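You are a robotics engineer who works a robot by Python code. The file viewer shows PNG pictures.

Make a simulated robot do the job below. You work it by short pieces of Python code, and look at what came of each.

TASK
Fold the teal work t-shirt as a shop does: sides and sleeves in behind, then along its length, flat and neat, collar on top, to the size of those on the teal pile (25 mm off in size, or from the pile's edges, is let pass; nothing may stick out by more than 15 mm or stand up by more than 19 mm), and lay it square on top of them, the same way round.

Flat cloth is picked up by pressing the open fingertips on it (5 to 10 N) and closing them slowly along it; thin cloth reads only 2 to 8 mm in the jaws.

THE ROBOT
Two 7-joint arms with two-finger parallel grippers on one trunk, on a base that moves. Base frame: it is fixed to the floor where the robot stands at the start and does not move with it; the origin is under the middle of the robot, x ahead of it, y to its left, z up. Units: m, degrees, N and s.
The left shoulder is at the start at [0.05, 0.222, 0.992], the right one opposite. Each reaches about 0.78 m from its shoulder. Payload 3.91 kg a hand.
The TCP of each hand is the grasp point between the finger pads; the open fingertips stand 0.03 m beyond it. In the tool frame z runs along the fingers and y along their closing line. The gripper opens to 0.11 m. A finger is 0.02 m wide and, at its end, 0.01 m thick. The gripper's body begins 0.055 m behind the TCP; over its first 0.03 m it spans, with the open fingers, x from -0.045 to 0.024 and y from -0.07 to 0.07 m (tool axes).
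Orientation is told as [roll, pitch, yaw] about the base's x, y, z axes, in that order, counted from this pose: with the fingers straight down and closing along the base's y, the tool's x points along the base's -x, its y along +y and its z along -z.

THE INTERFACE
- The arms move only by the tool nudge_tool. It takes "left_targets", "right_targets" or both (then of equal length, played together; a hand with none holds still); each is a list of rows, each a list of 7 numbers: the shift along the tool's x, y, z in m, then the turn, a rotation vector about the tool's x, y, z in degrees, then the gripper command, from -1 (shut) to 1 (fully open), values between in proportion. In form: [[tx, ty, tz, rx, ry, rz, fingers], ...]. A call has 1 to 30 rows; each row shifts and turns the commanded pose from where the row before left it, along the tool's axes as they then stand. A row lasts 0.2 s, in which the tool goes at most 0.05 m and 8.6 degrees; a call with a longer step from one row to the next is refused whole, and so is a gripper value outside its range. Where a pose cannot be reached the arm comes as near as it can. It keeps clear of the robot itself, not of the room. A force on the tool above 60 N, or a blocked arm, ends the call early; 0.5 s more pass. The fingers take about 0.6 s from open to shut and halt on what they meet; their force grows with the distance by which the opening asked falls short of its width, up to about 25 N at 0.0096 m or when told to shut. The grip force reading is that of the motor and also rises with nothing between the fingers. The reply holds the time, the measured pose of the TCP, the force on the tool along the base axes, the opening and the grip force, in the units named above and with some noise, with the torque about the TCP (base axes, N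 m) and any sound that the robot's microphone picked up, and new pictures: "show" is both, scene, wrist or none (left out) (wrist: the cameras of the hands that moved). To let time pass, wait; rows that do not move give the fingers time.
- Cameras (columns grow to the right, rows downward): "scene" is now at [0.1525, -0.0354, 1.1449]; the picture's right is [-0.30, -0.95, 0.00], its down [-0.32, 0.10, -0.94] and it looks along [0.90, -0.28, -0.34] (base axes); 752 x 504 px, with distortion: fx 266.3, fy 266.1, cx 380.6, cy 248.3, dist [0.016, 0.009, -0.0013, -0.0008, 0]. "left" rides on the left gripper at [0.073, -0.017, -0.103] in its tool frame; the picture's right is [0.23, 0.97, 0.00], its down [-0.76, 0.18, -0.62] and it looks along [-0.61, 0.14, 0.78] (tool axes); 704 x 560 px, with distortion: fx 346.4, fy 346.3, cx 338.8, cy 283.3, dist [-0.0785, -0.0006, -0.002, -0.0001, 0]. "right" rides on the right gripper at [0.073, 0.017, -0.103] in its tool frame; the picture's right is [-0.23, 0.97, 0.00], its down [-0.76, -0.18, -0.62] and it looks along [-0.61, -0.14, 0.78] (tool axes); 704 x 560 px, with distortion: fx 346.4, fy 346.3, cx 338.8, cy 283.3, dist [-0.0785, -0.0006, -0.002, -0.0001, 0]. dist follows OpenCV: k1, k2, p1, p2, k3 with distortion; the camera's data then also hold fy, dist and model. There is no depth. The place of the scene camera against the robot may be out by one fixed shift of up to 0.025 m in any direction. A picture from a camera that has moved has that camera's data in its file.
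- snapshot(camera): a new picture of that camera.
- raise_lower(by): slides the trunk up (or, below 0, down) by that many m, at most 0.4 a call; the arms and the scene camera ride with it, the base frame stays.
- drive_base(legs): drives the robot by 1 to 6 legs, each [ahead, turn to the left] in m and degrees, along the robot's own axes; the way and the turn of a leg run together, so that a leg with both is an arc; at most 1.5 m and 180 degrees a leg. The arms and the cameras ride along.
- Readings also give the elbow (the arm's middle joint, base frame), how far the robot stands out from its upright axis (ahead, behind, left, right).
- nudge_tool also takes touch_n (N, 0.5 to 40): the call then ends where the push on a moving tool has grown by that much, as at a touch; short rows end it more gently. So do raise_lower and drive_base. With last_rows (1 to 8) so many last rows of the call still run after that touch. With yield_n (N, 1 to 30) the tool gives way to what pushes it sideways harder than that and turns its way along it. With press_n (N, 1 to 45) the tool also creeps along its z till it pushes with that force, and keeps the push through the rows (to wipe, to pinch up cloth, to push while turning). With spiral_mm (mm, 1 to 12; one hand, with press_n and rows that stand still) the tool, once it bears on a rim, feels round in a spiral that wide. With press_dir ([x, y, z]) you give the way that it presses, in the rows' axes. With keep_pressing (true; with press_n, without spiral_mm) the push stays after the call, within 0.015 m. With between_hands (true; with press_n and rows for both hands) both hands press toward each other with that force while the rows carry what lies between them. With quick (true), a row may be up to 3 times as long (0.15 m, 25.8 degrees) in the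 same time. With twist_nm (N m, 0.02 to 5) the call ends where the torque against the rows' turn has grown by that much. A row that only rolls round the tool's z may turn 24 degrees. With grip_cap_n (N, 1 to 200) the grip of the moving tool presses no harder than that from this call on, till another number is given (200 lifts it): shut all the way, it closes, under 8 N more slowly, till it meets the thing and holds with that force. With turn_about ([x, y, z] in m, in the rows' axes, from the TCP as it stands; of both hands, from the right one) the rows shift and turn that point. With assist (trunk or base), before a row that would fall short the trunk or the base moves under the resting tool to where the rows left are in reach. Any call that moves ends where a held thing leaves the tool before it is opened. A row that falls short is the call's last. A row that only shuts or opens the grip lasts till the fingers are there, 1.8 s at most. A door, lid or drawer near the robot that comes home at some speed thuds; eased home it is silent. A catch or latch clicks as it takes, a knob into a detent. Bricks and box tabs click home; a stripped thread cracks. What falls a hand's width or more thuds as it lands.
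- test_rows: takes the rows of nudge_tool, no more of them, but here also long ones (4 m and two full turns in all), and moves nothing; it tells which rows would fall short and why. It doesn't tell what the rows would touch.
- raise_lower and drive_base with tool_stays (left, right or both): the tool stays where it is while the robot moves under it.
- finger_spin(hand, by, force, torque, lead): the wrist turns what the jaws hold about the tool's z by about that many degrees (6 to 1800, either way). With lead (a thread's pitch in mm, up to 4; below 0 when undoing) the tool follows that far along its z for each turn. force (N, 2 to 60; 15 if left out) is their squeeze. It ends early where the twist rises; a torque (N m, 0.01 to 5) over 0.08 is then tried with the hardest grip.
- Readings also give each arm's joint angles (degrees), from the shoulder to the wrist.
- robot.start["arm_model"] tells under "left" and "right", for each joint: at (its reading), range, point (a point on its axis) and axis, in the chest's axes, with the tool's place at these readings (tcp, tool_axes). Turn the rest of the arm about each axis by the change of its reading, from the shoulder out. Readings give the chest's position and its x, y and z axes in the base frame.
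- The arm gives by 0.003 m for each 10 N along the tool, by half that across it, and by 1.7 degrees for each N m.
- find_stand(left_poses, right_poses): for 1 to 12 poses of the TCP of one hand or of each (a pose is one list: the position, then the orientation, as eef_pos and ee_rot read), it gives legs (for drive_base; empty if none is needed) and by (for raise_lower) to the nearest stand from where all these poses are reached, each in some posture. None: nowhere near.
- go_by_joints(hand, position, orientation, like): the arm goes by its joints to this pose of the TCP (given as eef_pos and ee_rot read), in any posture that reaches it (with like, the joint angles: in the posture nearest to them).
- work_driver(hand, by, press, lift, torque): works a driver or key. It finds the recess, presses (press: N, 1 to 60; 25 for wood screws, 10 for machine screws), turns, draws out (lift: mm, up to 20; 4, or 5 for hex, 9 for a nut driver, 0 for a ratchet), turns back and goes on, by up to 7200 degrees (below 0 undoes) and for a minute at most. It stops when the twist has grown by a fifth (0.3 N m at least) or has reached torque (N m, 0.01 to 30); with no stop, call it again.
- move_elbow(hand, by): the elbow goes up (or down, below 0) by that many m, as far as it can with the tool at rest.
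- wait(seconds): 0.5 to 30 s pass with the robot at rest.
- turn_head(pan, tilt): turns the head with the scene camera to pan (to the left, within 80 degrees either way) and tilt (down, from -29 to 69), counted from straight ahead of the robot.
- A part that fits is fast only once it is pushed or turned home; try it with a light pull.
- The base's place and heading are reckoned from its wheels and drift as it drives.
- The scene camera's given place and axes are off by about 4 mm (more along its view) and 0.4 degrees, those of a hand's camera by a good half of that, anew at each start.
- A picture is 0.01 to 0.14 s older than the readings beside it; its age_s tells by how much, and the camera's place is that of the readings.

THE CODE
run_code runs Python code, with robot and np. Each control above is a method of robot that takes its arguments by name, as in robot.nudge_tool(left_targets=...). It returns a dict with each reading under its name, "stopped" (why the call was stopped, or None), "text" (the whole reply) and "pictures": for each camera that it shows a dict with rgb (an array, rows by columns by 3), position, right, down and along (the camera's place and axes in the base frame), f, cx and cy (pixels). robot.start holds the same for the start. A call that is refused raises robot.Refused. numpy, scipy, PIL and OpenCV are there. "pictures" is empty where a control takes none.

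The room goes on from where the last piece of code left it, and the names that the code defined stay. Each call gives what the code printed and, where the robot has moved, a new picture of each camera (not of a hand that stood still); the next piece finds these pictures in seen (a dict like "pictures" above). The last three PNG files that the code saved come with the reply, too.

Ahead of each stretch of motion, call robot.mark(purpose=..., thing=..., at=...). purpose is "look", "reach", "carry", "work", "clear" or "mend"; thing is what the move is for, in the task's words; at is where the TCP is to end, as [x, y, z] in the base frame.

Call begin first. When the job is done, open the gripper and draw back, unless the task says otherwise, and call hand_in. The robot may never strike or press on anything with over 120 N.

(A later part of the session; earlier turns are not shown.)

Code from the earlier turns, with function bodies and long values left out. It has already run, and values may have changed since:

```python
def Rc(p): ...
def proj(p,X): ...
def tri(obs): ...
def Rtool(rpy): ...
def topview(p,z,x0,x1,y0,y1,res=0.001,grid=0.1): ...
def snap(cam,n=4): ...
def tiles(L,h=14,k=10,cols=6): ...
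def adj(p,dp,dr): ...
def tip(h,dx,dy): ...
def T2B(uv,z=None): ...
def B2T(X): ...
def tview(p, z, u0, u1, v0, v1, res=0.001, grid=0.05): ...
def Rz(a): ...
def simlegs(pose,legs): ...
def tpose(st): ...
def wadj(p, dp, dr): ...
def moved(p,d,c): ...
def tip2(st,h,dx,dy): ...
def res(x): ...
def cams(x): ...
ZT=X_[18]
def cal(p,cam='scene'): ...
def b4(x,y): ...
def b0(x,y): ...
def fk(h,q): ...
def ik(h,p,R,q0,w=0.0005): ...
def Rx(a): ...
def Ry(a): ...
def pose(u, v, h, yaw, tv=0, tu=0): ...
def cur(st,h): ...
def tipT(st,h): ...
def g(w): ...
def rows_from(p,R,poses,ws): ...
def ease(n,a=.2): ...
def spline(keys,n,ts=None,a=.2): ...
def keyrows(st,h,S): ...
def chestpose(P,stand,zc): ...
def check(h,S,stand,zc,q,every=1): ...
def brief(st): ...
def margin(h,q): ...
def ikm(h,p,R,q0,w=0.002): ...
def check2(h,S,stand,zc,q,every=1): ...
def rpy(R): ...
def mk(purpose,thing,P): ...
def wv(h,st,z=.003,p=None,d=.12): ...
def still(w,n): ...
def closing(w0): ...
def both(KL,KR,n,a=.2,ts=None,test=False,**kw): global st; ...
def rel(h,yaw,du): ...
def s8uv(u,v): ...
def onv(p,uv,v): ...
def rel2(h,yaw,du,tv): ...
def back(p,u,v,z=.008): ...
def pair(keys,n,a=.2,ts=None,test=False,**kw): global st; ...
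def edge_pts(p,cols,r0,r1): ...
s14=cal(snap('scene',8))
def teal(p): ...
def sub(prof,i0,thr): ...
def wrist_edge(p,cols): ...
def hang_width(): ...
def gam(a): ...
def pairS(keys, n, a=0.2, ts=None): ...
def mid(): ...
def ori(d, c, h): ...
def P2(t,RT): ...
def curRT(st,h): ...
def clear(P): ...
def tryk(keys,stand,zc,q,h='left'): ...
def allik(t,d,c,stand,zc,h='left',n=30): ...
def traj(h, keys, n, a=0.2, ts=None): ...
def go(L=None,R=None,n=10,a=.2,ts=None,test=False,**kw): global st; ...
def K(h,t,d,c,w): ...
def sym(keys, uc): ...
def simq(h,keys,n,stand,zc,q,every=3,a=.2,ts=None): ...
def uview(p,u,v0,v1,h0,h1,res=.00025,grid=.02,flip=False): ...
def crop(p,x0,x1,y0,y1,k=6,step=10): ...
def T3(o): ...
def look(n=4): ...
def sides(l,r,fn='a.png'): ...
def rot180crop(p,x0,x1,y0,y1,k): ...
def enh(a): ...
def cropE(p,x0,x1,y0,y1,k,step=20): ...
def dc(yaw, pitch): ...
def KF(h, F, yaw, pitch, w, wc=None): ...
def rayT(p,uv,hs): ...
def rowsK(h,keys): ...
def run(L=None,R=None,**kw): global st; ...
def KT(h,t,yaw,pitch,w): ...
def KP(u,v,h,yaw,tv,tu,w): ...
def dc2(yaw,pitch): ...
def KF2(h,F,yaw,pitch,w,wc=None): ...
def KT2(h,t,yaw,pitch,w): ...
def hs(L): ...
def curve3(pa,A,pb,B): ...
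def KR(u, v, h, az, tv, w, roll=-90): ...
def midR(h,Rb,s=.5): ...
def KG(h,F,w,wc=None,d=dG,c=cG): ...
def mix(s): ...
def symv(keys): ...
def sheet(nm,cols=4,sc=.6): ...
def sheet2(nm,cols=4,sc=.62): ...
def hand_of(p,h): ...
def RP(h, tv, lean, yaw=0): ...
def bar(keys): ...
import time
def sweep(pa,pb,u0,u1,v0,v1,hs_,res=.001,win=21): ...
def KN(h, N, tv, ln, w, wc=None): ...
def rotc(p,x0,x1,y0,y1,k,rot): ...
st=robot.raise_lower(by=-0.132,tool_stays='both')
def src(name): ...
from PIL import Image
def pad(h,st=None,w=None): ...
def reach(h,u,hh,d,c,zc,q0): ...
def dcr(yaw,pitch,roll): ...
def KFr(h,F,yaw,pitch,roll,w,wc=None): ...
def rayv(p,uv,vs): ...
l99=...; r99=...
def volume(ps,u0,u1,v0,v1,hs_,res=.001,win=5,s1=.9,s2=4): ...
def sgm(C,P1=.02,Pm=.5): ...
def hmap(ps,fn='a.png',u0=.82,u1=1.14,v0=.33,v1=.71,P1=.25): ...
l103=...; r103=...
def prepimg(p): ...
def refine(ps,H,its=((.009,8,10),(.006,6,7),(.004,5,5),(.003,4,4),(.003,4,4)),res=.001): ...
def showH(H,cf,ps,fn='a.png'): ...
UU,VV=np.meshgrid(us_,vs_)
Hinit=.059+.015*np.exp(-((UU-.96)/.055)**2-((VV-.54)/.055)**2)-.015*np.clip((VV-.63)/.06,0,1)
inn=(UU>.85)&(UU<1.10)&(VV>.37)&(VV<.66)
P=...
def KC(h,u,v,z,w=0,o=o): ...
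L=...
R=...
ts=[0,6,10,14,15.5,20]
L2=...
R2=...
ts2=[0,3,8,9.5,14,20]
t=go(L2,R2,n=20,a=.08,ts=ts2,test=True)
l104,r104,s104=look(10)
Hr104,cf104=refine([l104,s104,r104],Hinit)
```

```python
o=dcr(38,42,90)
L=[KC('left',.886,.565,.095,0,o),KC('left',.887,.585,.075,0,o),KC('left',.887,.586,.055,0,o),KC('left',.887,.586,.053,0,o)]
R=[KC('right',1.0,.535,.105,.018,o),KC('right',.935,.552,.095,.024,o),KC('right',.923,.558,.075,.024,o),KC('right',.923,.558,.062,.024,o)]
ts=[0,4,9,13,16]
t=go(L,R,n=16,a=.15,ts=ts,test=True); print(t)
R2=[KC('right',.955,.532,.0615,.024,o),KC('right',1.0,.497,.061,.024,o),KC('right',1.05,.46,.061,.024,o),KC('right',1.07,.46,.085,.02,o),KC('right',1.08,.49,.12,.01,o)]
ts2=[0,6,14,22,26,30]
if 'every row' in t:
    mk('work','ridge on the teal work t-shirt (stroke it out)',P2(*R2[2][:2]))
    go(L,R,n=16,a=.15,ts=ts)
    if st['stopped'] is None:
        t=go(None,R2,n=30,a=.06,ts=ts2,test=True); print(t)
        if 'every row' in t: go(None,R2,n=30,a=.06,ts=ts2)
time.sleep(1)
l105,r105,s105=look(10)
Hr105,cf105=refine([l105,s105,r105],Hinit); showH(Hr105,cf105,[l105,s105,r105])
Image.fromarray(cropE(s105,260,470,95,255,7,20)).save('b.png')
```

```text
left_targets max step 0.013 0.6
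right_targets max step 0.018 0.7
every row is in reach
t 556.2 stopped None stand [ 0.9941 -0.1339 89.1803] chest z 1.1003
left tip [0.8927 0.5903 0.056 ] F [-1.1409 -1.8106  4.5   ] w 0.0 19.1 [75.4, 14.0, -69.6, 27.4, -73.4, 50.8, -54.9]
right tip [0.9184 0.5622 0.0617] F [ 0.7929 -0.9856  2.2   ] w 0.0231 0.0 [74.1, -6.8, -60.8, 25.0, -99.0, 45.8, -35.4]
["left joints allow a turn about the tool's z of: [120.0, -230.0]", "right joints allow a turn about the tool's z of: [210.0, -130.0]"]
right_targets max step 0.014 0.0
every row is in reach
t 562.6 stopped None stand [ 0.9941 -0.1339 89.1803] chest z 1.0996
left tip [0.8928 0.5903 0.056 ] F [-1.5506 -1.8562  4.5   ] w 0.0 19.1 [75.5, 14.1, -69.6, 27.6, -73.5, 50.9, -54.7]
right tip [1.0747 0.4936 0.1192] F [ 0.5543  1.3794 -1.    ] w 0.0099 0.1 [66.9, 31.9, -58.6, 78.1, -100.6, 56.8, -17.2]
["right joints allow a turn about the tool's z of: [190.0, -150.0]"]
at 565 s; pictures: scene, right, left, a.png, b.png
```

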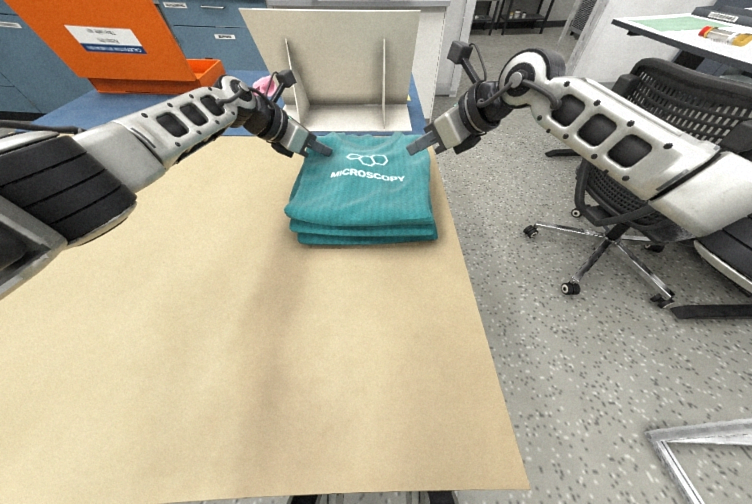

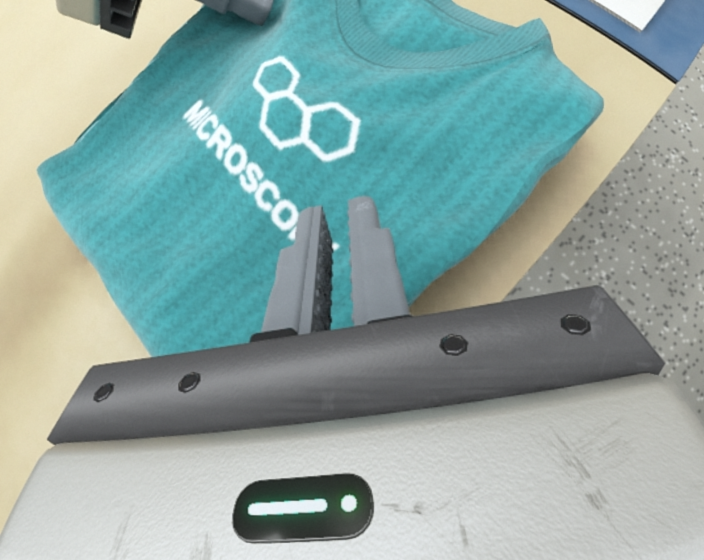

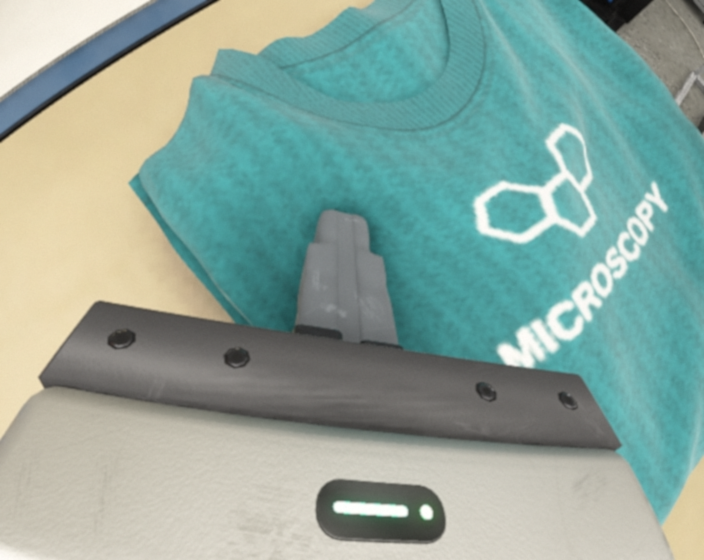

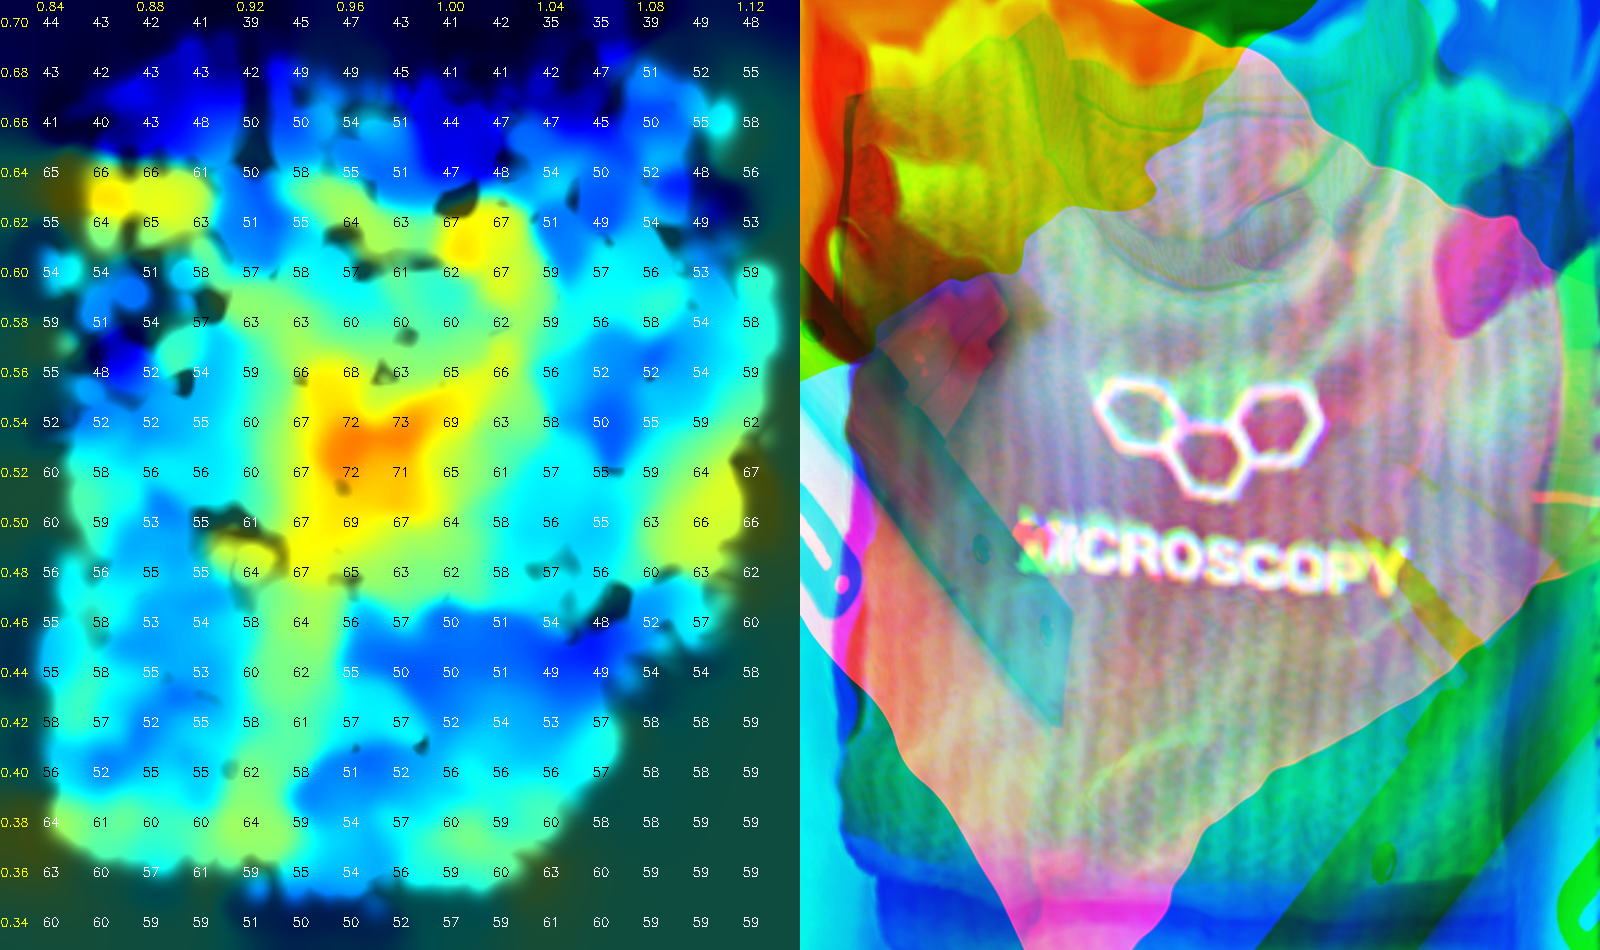

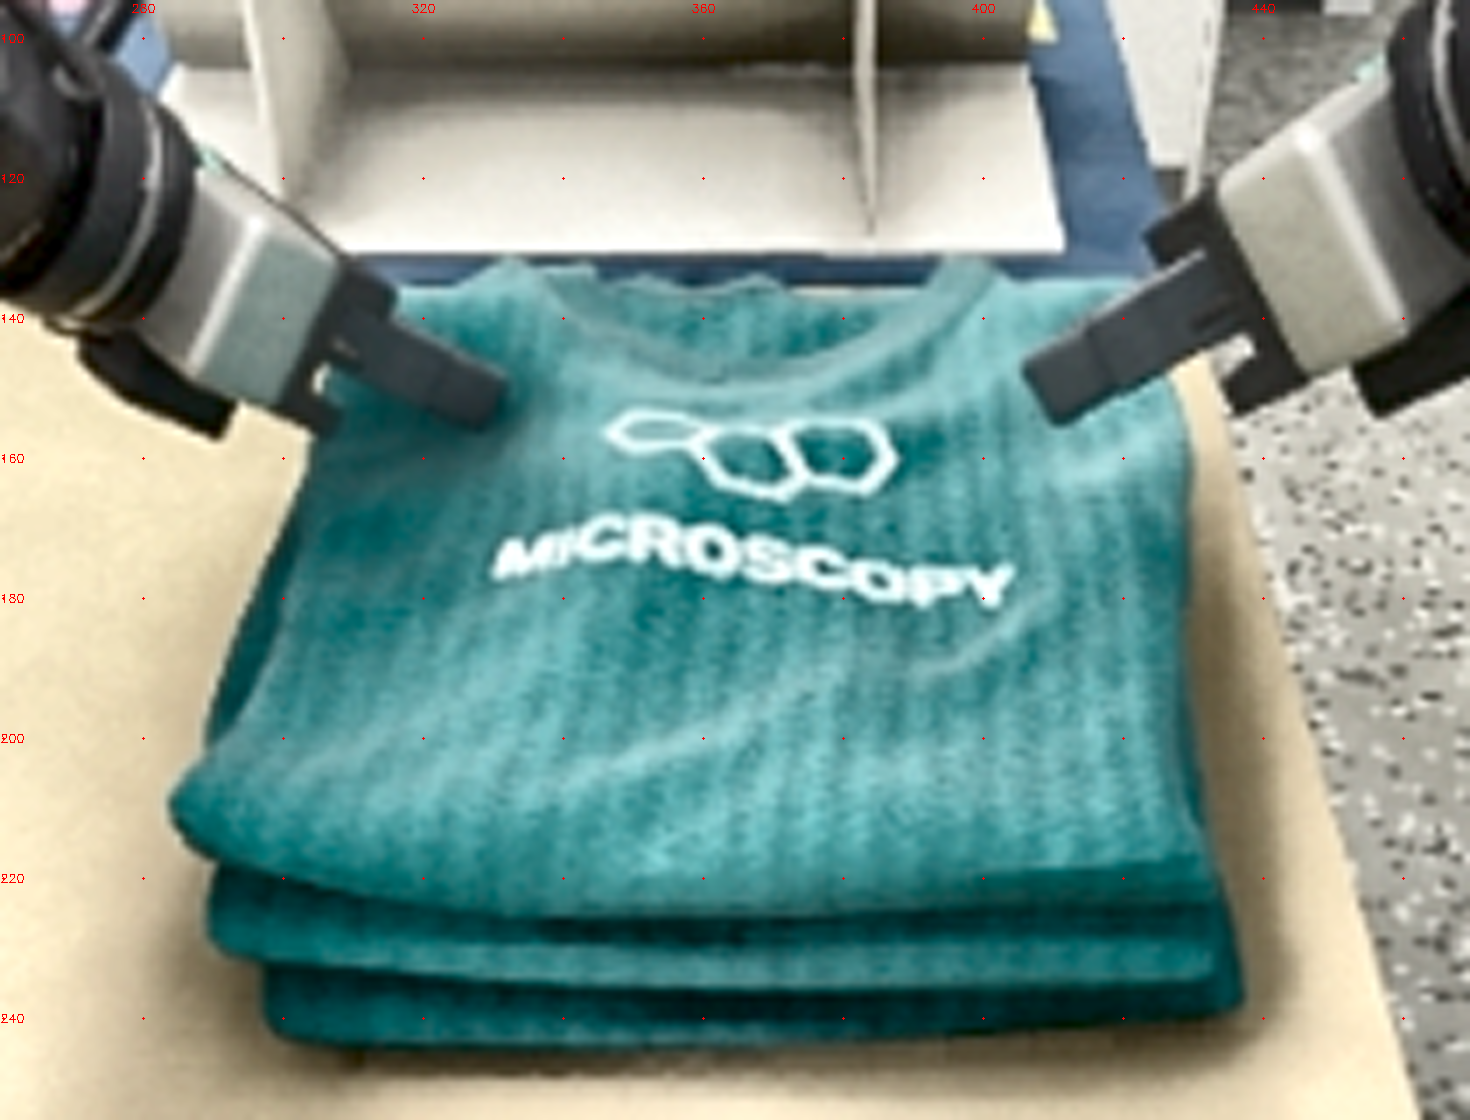

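```python
o=dcr(38,42,90)
L=[KC('left',.887,.586,.0555,0,o),KC('left',.887,.586,.0565,0,o),KC('left',.877,.589,.0565,0,o),KC('left',.876,.58,.09,0,o),KC('left',.888,.50,.088,0,o)]
R=[KC('right',1.076,.52,.08,0,o),KC('right',1.076,.522,.058,0,o),KC('right',1.085,.52,.058,0,o),KC('right',1.085,.512,.092,0,o),KC('right',1.07,.475,.088,0,o)]
ts=[0,4,8,12,16,22]
L2=[KC('left',.889,.487,.072,0,o),KC('left',.888,.486,.057,0,o),KC('left',.873,.487,.0565,0,o),KC('left',.868,.487,.095,0,o),K('left',(.82,.475,.185),*dcr(28,33,92),0)]
R2=[KC('right',1.068,.467,.072,0,o),KC('right',1.068,.466,.057,0,o),KC('right',1.072,.465,.057,0,o),KC('right',1.078,.467,.098,0,o),K('right',(1.14,.475,.185),*dcr(28,33,92),0)]
ts2=[0,2.5,5.5,10.5,14.5,23]
t=go(L,R,n=22,a=.08,ts=ts,test=True); print(t)
if 'every row' in t:
    mk('work','top of the teal work t-shirt (smooth it)',P2(*L2[2][:2]))
    go(L,R,n=22,a=.08,ts=ts)
    t=go(L2,R2,n=23,a=.08,ts=ts2,test=True); print(t)
    if 'every row' in t and st['stopped'] is None: go(L2,R2,n=23,a=.08,ts=ts2)
time.sleep(1)
l106,r106,s106=look(12)
Hr106,cf106=refine([l106,s106,r106],Hinit-.002*np.exp(-((UU-.96)/.055)**2-((VV-.54)/.055)**2)); showH(Hr106,cf106,[l106,s106,r106])
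print(np.median(Hr106[inn]).round(4),Hr106[inn].max().round(4))
Image.fromarray(cropE(s106,260,470,95,255,7,20)).save('b.png')
```

```text
left_targets max step 0.019 0.1
right_targets max step 0.015 0.0
every row is in reach
t 570.0 stopped None stand [ 0.9941 -0.1339 89.1803] chest z 1.101
left tip [0.8934 0.5036 0.0853] F [ 0.3001 -1.382   0.    ] w 0.0 19.2 [76.1, 37.9, -80.5, 75.3, -84.5, 42.1, -22.1]
right tip [1.0645 0.4791 0.087 ] F [0.8329 0.6295 1.8   ] w 0.0 19.2 [62.9, 32.7, -60.2, 81.7, -103.8, 52.9, -14.7]
["left joints allow a turn about the tool's z of: [150.0, -250.0]", "right joints allow a turn about the tool's z of: [220.0, -160.0]"]
left_targets max step 0.015 1.6
right_targets max step 0.016 1.6
every row is in reach
t 575.1 stopped None stand [ 0.9941 -0.1339 89.1803] chest z 1.101
left tip [0.8202 0.4753 0.186 ] F [-0.2357 -0.5143  0.8   ] w 0.0 19.2 [75.8, 50.2, -66.4, 77.3, -64.2, 55.9, -43.7]
right tip [1.1403 0.4746 0.1849] F [ 1.3687 -0.2383  0.9   ] w 0.0 19.9 [65.5, 40.9, -47.7, 77.2, -79.9, 63.6, -37.9]
["left joints allow a turn about the tool's z of: [130.0, -260.0]", "right joints allow a turn about the tool's z of: [210.0, -130.0]"]
0.0596 0.0763
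at 575 s; pictures: scene, right, left, a.png, b.png
```

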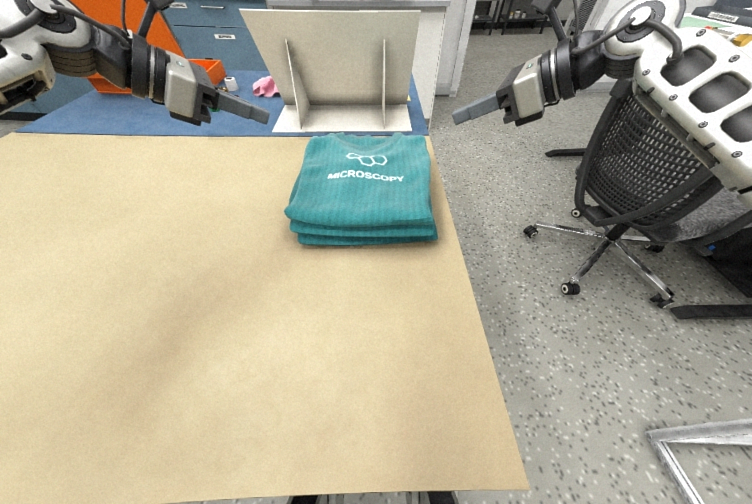

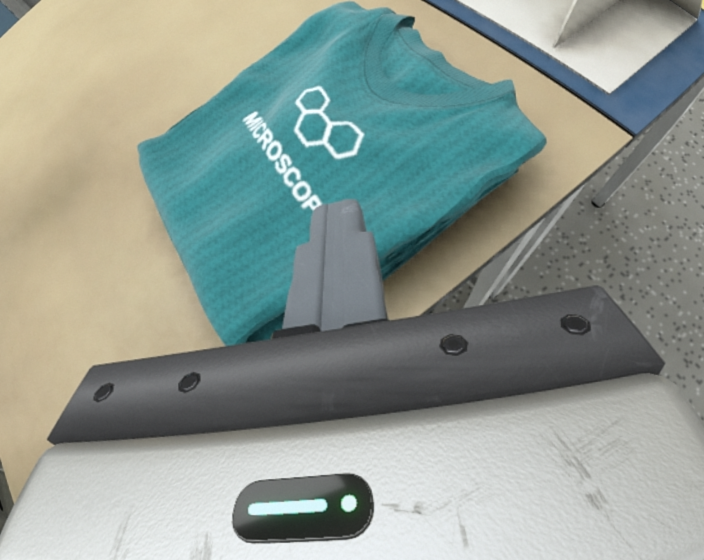

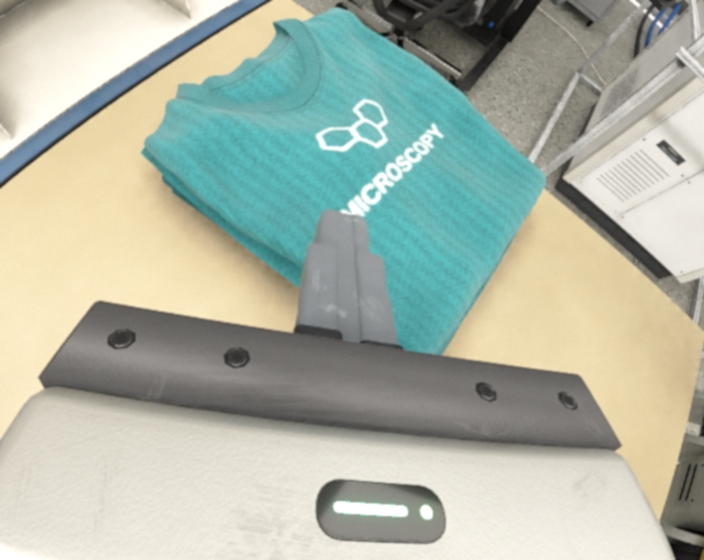

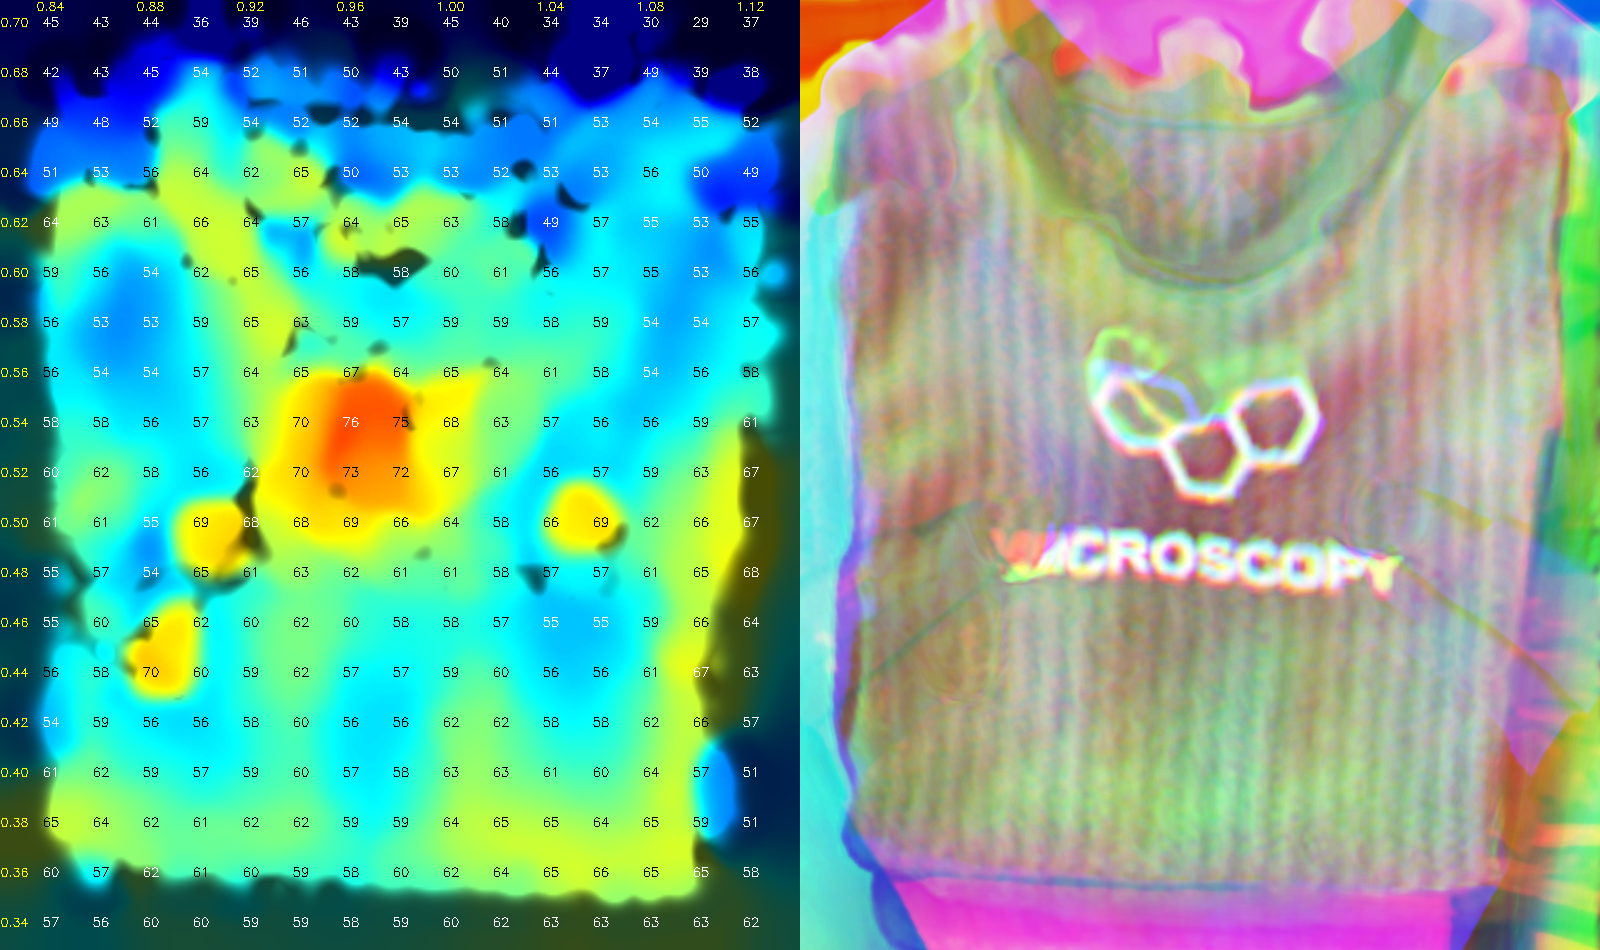

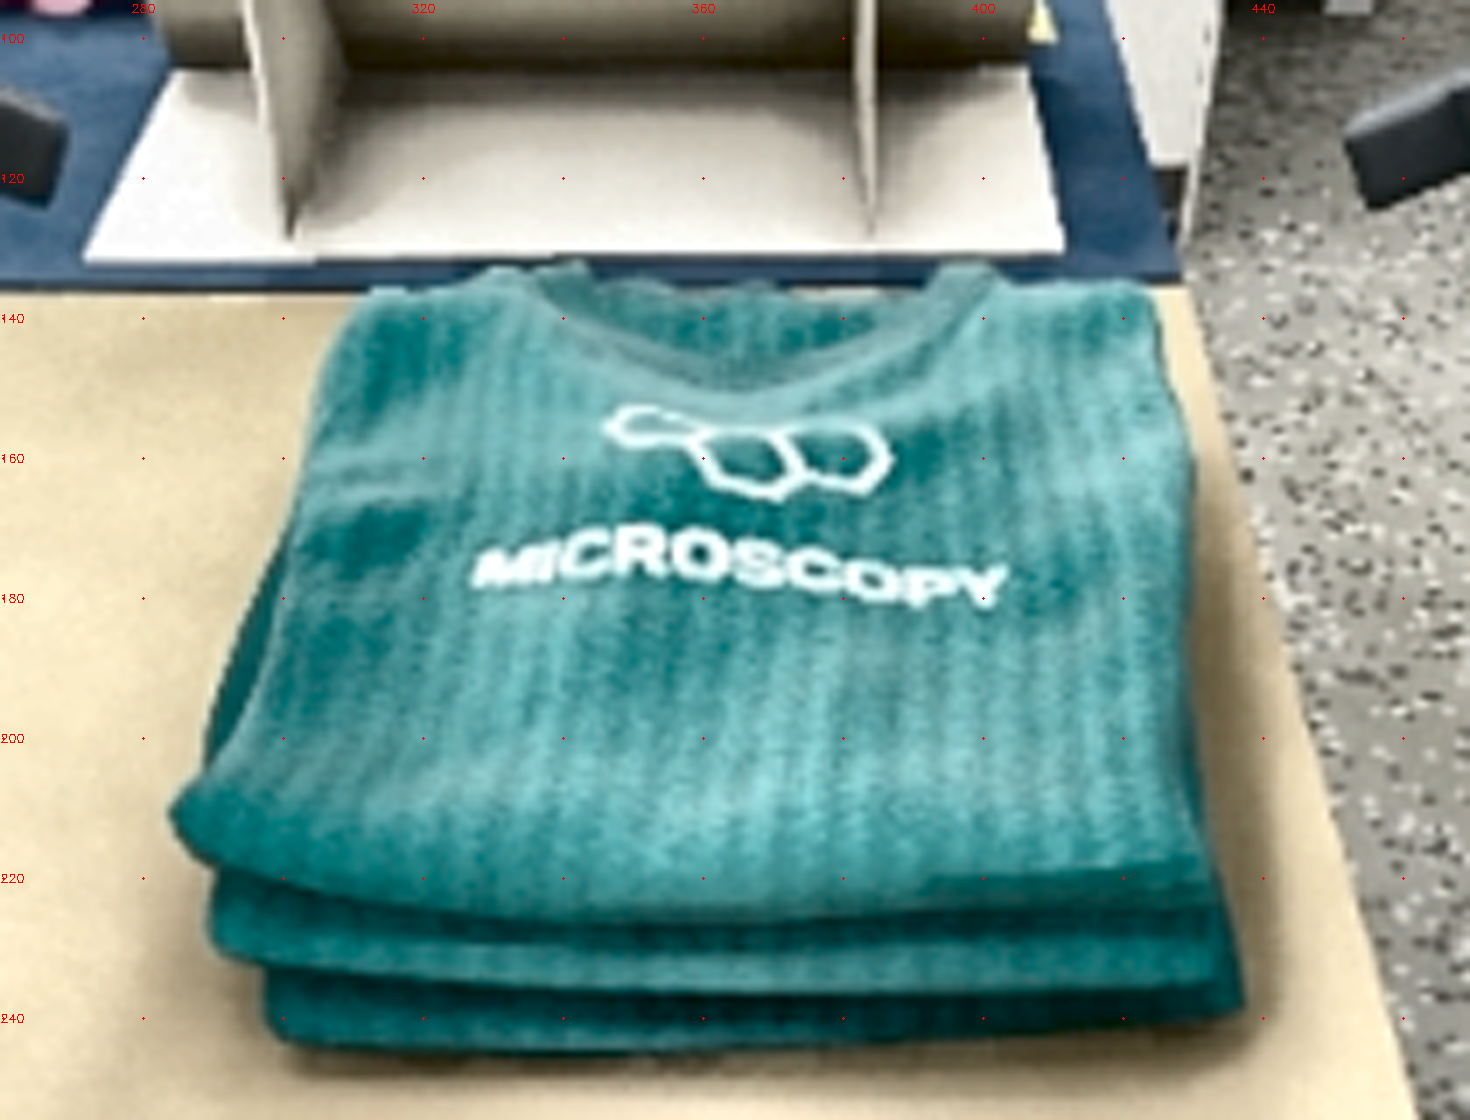

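```python
Image.fromarray(hs([cropE(l106,305,400,88,165,8,10),cropE(r106,285,380,80,165,8,10)])).save('a.png')
Image.fromarray(cropE(l106,120,560,0,360,3.3,20)).save('b.png')
Image.fromarray(cropE(r106,120,560,0,360,3.3,20)).save('c.png')
```

```text
at 575 s; pictures: a.png, b.png, c.png
```

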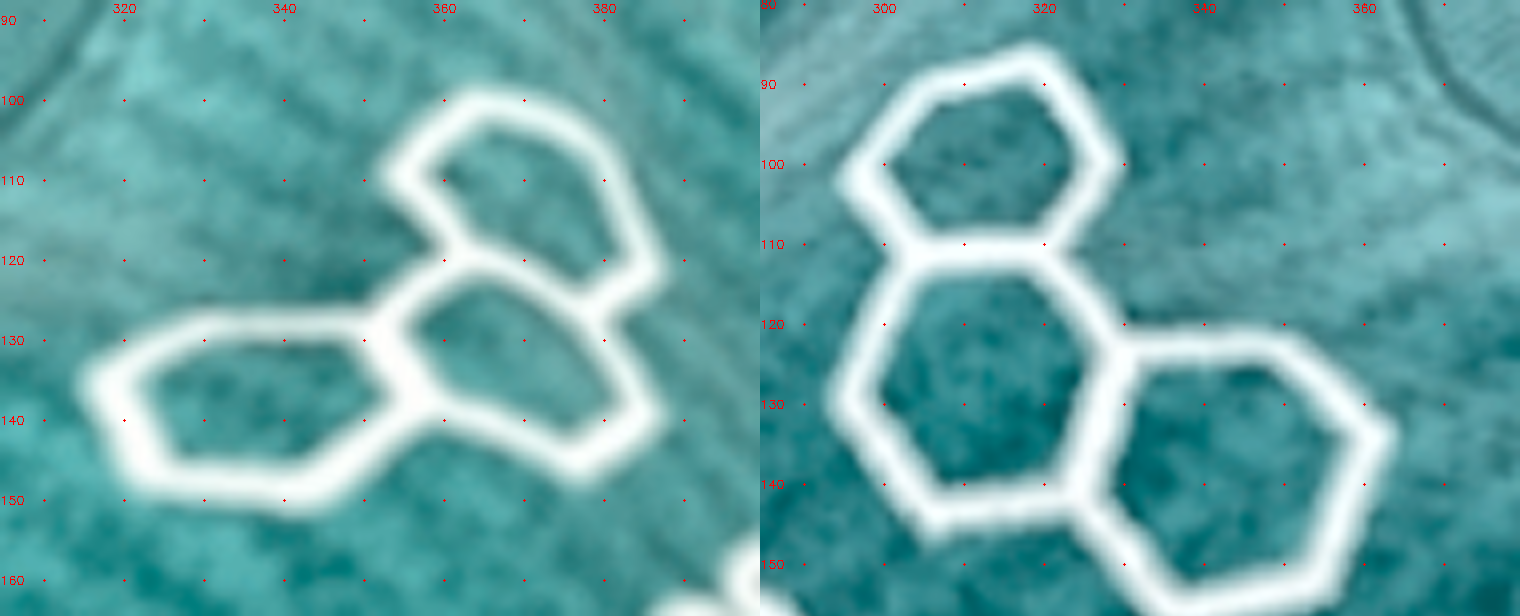

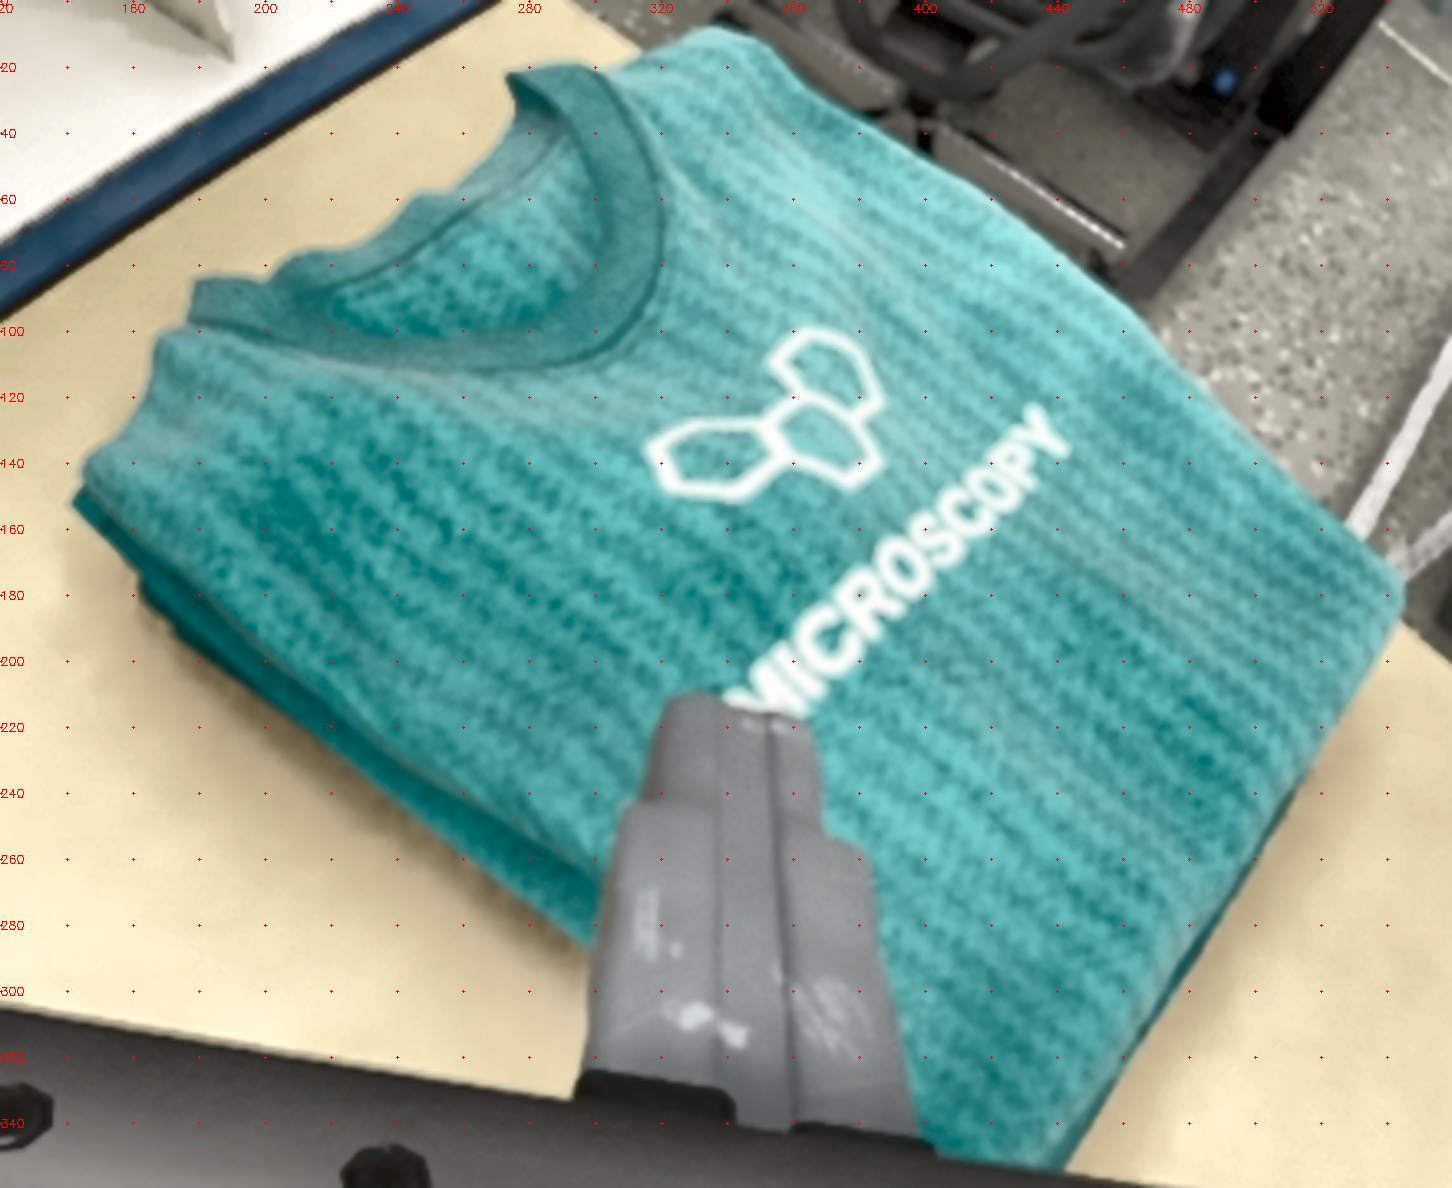

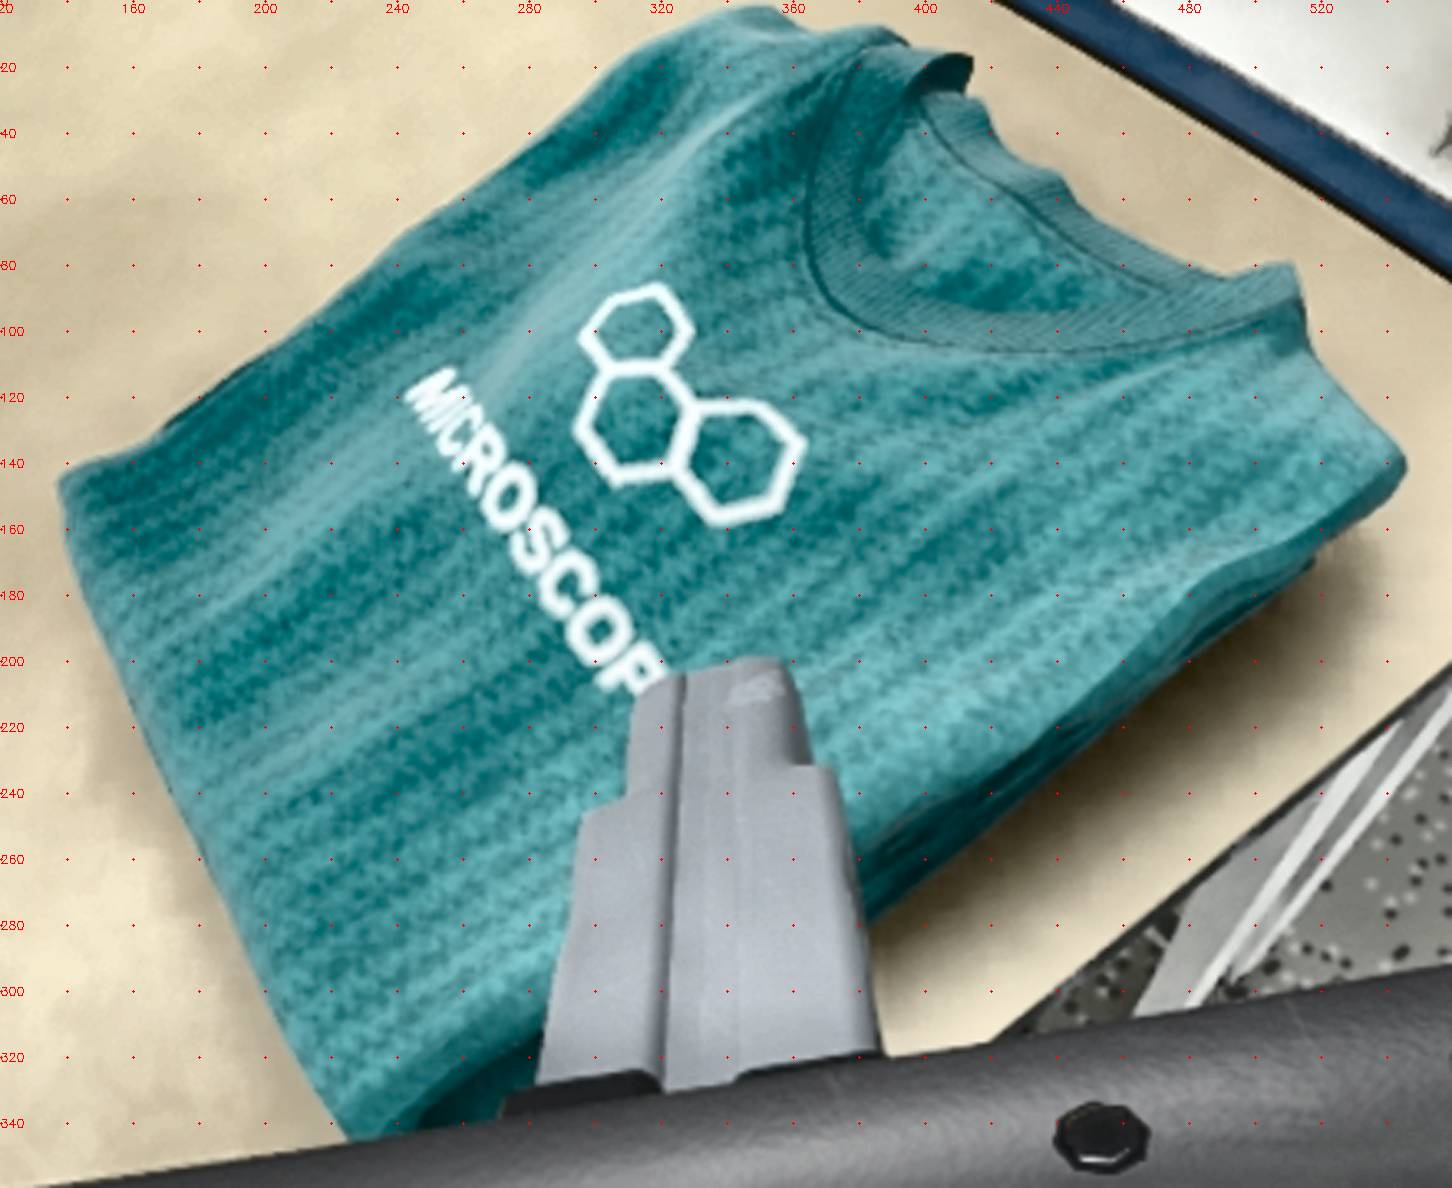

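```python
P=dict(Ltl=((317.5,136),(318.5,87.5)),Ltr=((331,128.5),(327.5,100)),Lr=((351,129),(320,110.5)),Lbr=((357.5,138.5),(303.5,111.5)),Lbl=((342.5,149),(296.5,101.5)),Ll=((323,147),(305,91)),
 Bbl=((376.5,145.5),(295.5,130)),Bbr=((385,139),(306,144)),Br=((378.5,126.5),(324,142)),Btr=((363,119.5),(330,123)),Rtl=((354.5,109.5),(349,122.5)),Rtr=((364.5,100.5),(361.5,134)),Rr=((379.5,106.5),(354.5,152.5)),Rbr=((385.5,121),(337,156.5)),
 Lcol=((179,87),(414,18)),Rcol=((273,22),(511,80)),Lnose=None)
for k,ab in P.items():
    if ab: print(k,T3([(l106,ab[0]),(r106,ab[1])]))
print('L nose',T3([(r106,(137,146)),(s106,(283.5,211))]),'R nose',T3([(l106,(545,181)),(s106,(432,219))]))
print('R shoulder',T3([(r106,(546,140)),(r103,(467,165))]),'L shoulder',T3([(l106,(144,141)),(s106,(312,137))]))
print('right edge'); curve3(r106,[(540,142),(520,155),(495,170),(470,190),(440,213),(410,232),(380,252)],l106,[(325,15),(336,8),(350,13),(365,28),(385,40),(415,57),(440,76),(465,97),(490,125),(520,154),(545,178)])
print('left edge'); curve3(l106,[(146,143),(160,160),(185,183),(215,207),(250,232),(280,250),(300,262)],r106,[(362,6),(350,2),(335,4),(315,15),(295,33),(270,52),(245,68),(220,93),(190,115),(165,131),(138,143)])
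Image.fromarray(np.hstack([enh(gam(tview(p,ZT+z,0.80,1.16,0.31,0.73,res=0.0007,grid=.02))) for p,z in ((l106,.055),(s106,.055),(r106,.055))])).save('a.png')
Image.fromarray(np.hstack([enh(gam(tview(p,ZT+.03,0.80,1.16,0.29,0.73,res=0.0007,grid=.02))) for p in (s14,s106,l106)])).save('b.png')
```

```text
Ltl (array([0.9454, 0.5596, 0.0675]), [0.0014, 0.0014])
Ltr (array([0.9633, 0.5571, 0.0654]), [0.0016, 0.0016])
Lr (array([0.973 , 0.5424, 0.0701]), [0.002, 0.002])
Lbr (array([0.9652, 0.5302, 0.0739]), [0.0015, 0.0015])
Lbl (array([0.9471, 0.5334, 0.0718]), [0.0011, 0.0011])
Ll (array([0.9387, 0.5481, 0.0682]), [0.001, 0.001])
Bbl (array([0.9745, 0.5136, 0.0712]), [0.0013, 0.0013])
Bbr (array([0.9912, 0.5128, 0.0668]), [0.0012, 0.0012])
Br (array([1.0007, 0.5263, 0.065 ]), [0.0014, 0.0014])
Btr (array([0.9916, 0.5409, 0.0695]), [0.0018, 0.0018])
Rtl (array([1.0001, 0.5554, 0.0645]), [0.0016, 0.0016])
Rtr (array([1.0184, 0.5556, 0.0638]), [0.0018, 0.0018])
Rr (array([1.0272, 0.5407, 0.0607]), [0.0011, 0.0011])
Rbr (array([1.0179, 0.5268, 0.0592]), [0.0016, 0.0016])
Lcol (array([0.9156, 0.705 , 0.0397]), [0.0022, 0.0022])
Rcol (array([1.0558, 0.704 , 0.043 ]), [0.0016, 0.0016])
L nose (array([0.8357, 0.3763, 0.0626]), [0.0009, 0.0009]) R nose (array([1.0998, 0.3529, 0.0594]), [0.0033, 0.0033])
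R shoulder (array([1.1303, 0.664 , 0.0596]), [0.0011, 0.0011]) L shoulder (array([0.8423, 0.6657, 0.054 ]), [0.0009, 0.0009])
right edge
[540. 142.] [1.1247 0.6648 0.0516] [0.0001, 0.0001]
[520. 155.] [1.1241 0.6409 0.0558] [0.0, 0.0]
[495. 170.] [1.1205 0.6169 0.055 ] [0.0, 0.0]
[470. 190.] [1.1213 0.5889 0.0568] [0.0003, 0.0003]
[440. 213.] [1.1222 0.5557 0.0606] [0.0002, 0.0002]
[410. 232.] [1.1197 0.5277 0.0624] [0.0002, 0.0002]
[380. 252.] [1.1176 0.4991 0.063 ] [0.0001, 0.0001]
left edge
[146. 143.] [0.8433 0.6649 0.0528] [0.0001, 0.0001]
[160. 160.] [0.8379 0.6415 0.0562] [0.0001, 0.0001]
[185. 183.] [0.8364 0.6126 0.0547] [0.0003, 0.0003]
[215. 207.] [0.8369 0.5804 0.0529] [0.0002, 0.0002]
[250. 232.] [0.838  0.5435 0.0548] [0.0002, 0.0002]
[280. 250.] [0.8413 0.5155 0.0568] [0.0004, 0.0004]
[300. 262.] [0.844  0.4963 0.056 ] [0.0002, 0.0002]
at 575 s; pictures: a.png, b.png
```

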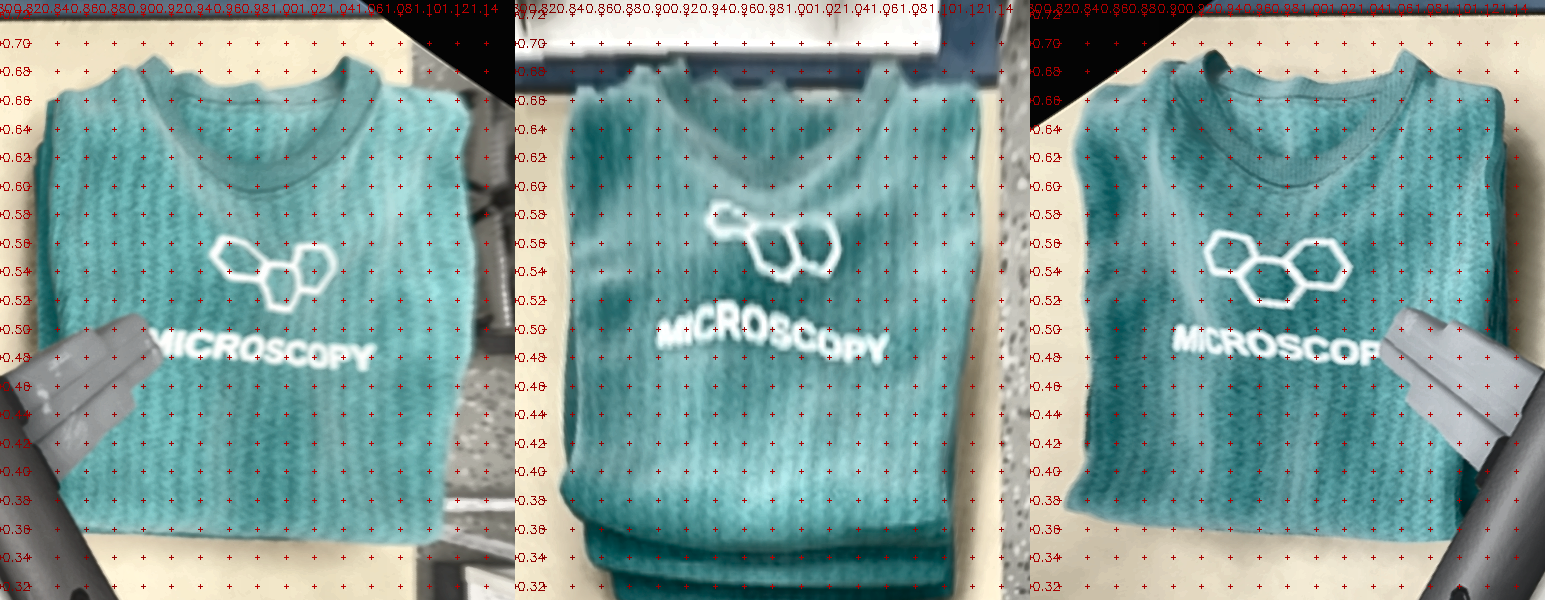

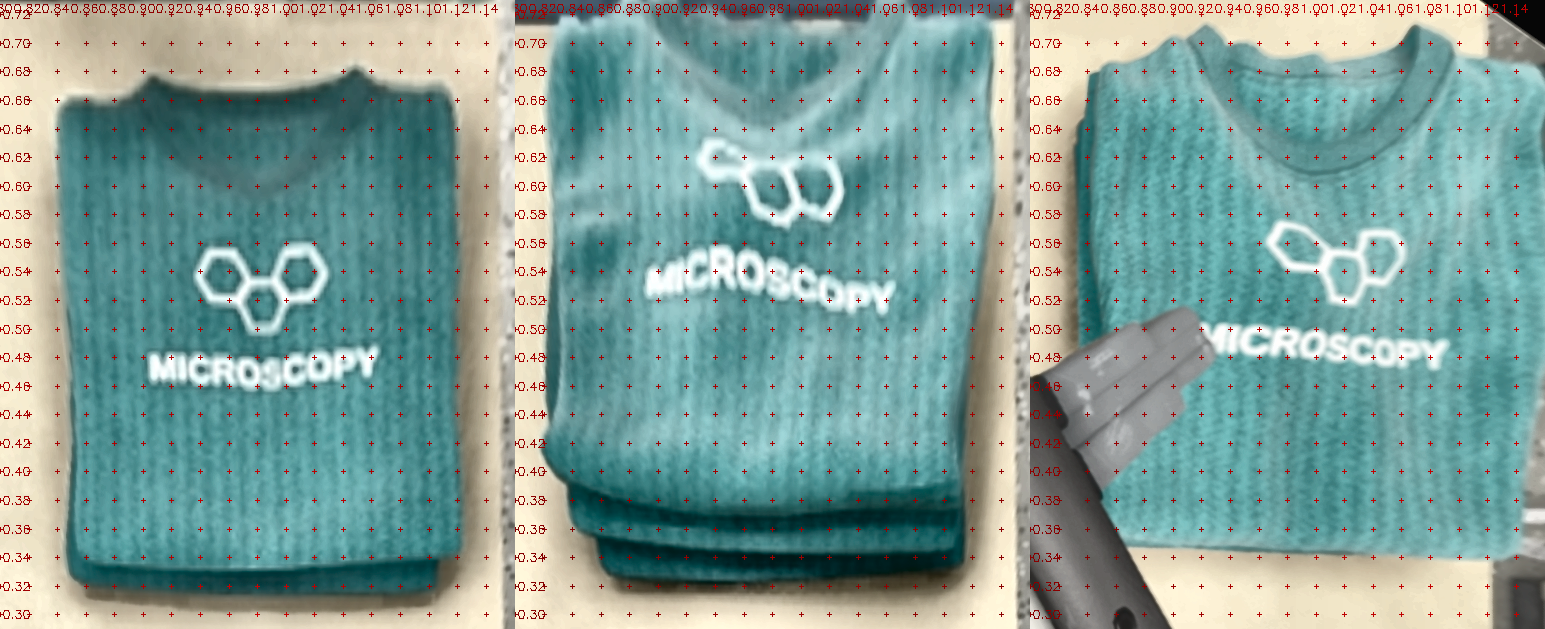

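```python
Image.fromarray(hs([cropE(s106,275,325,130,250,11,5),cropE(s106,405,450,130,250,11,5)])).save('a.png')
Image.fromarray(hs([cropE(l99,120,440,130,350,2.4,20),cropE(r99,230,550,130,350,2.4,20)])).save('b.png')
Image.fromarray(np.hstack([enh(gam(tview(p,ZT+z,u0,u0+.1,0.33,0.71,res=0.0004,grid=.01))) for p,z,u0 in ((l106,.043,.8),(s106,.043,.8),(s106,.056,.8),(s106,.043,1.05),(s106,.06,1.05),(r106,.043,1.05))])).save('c.png')
```

```text
at 575 s; pictures: a.png, b.png, c.png
```

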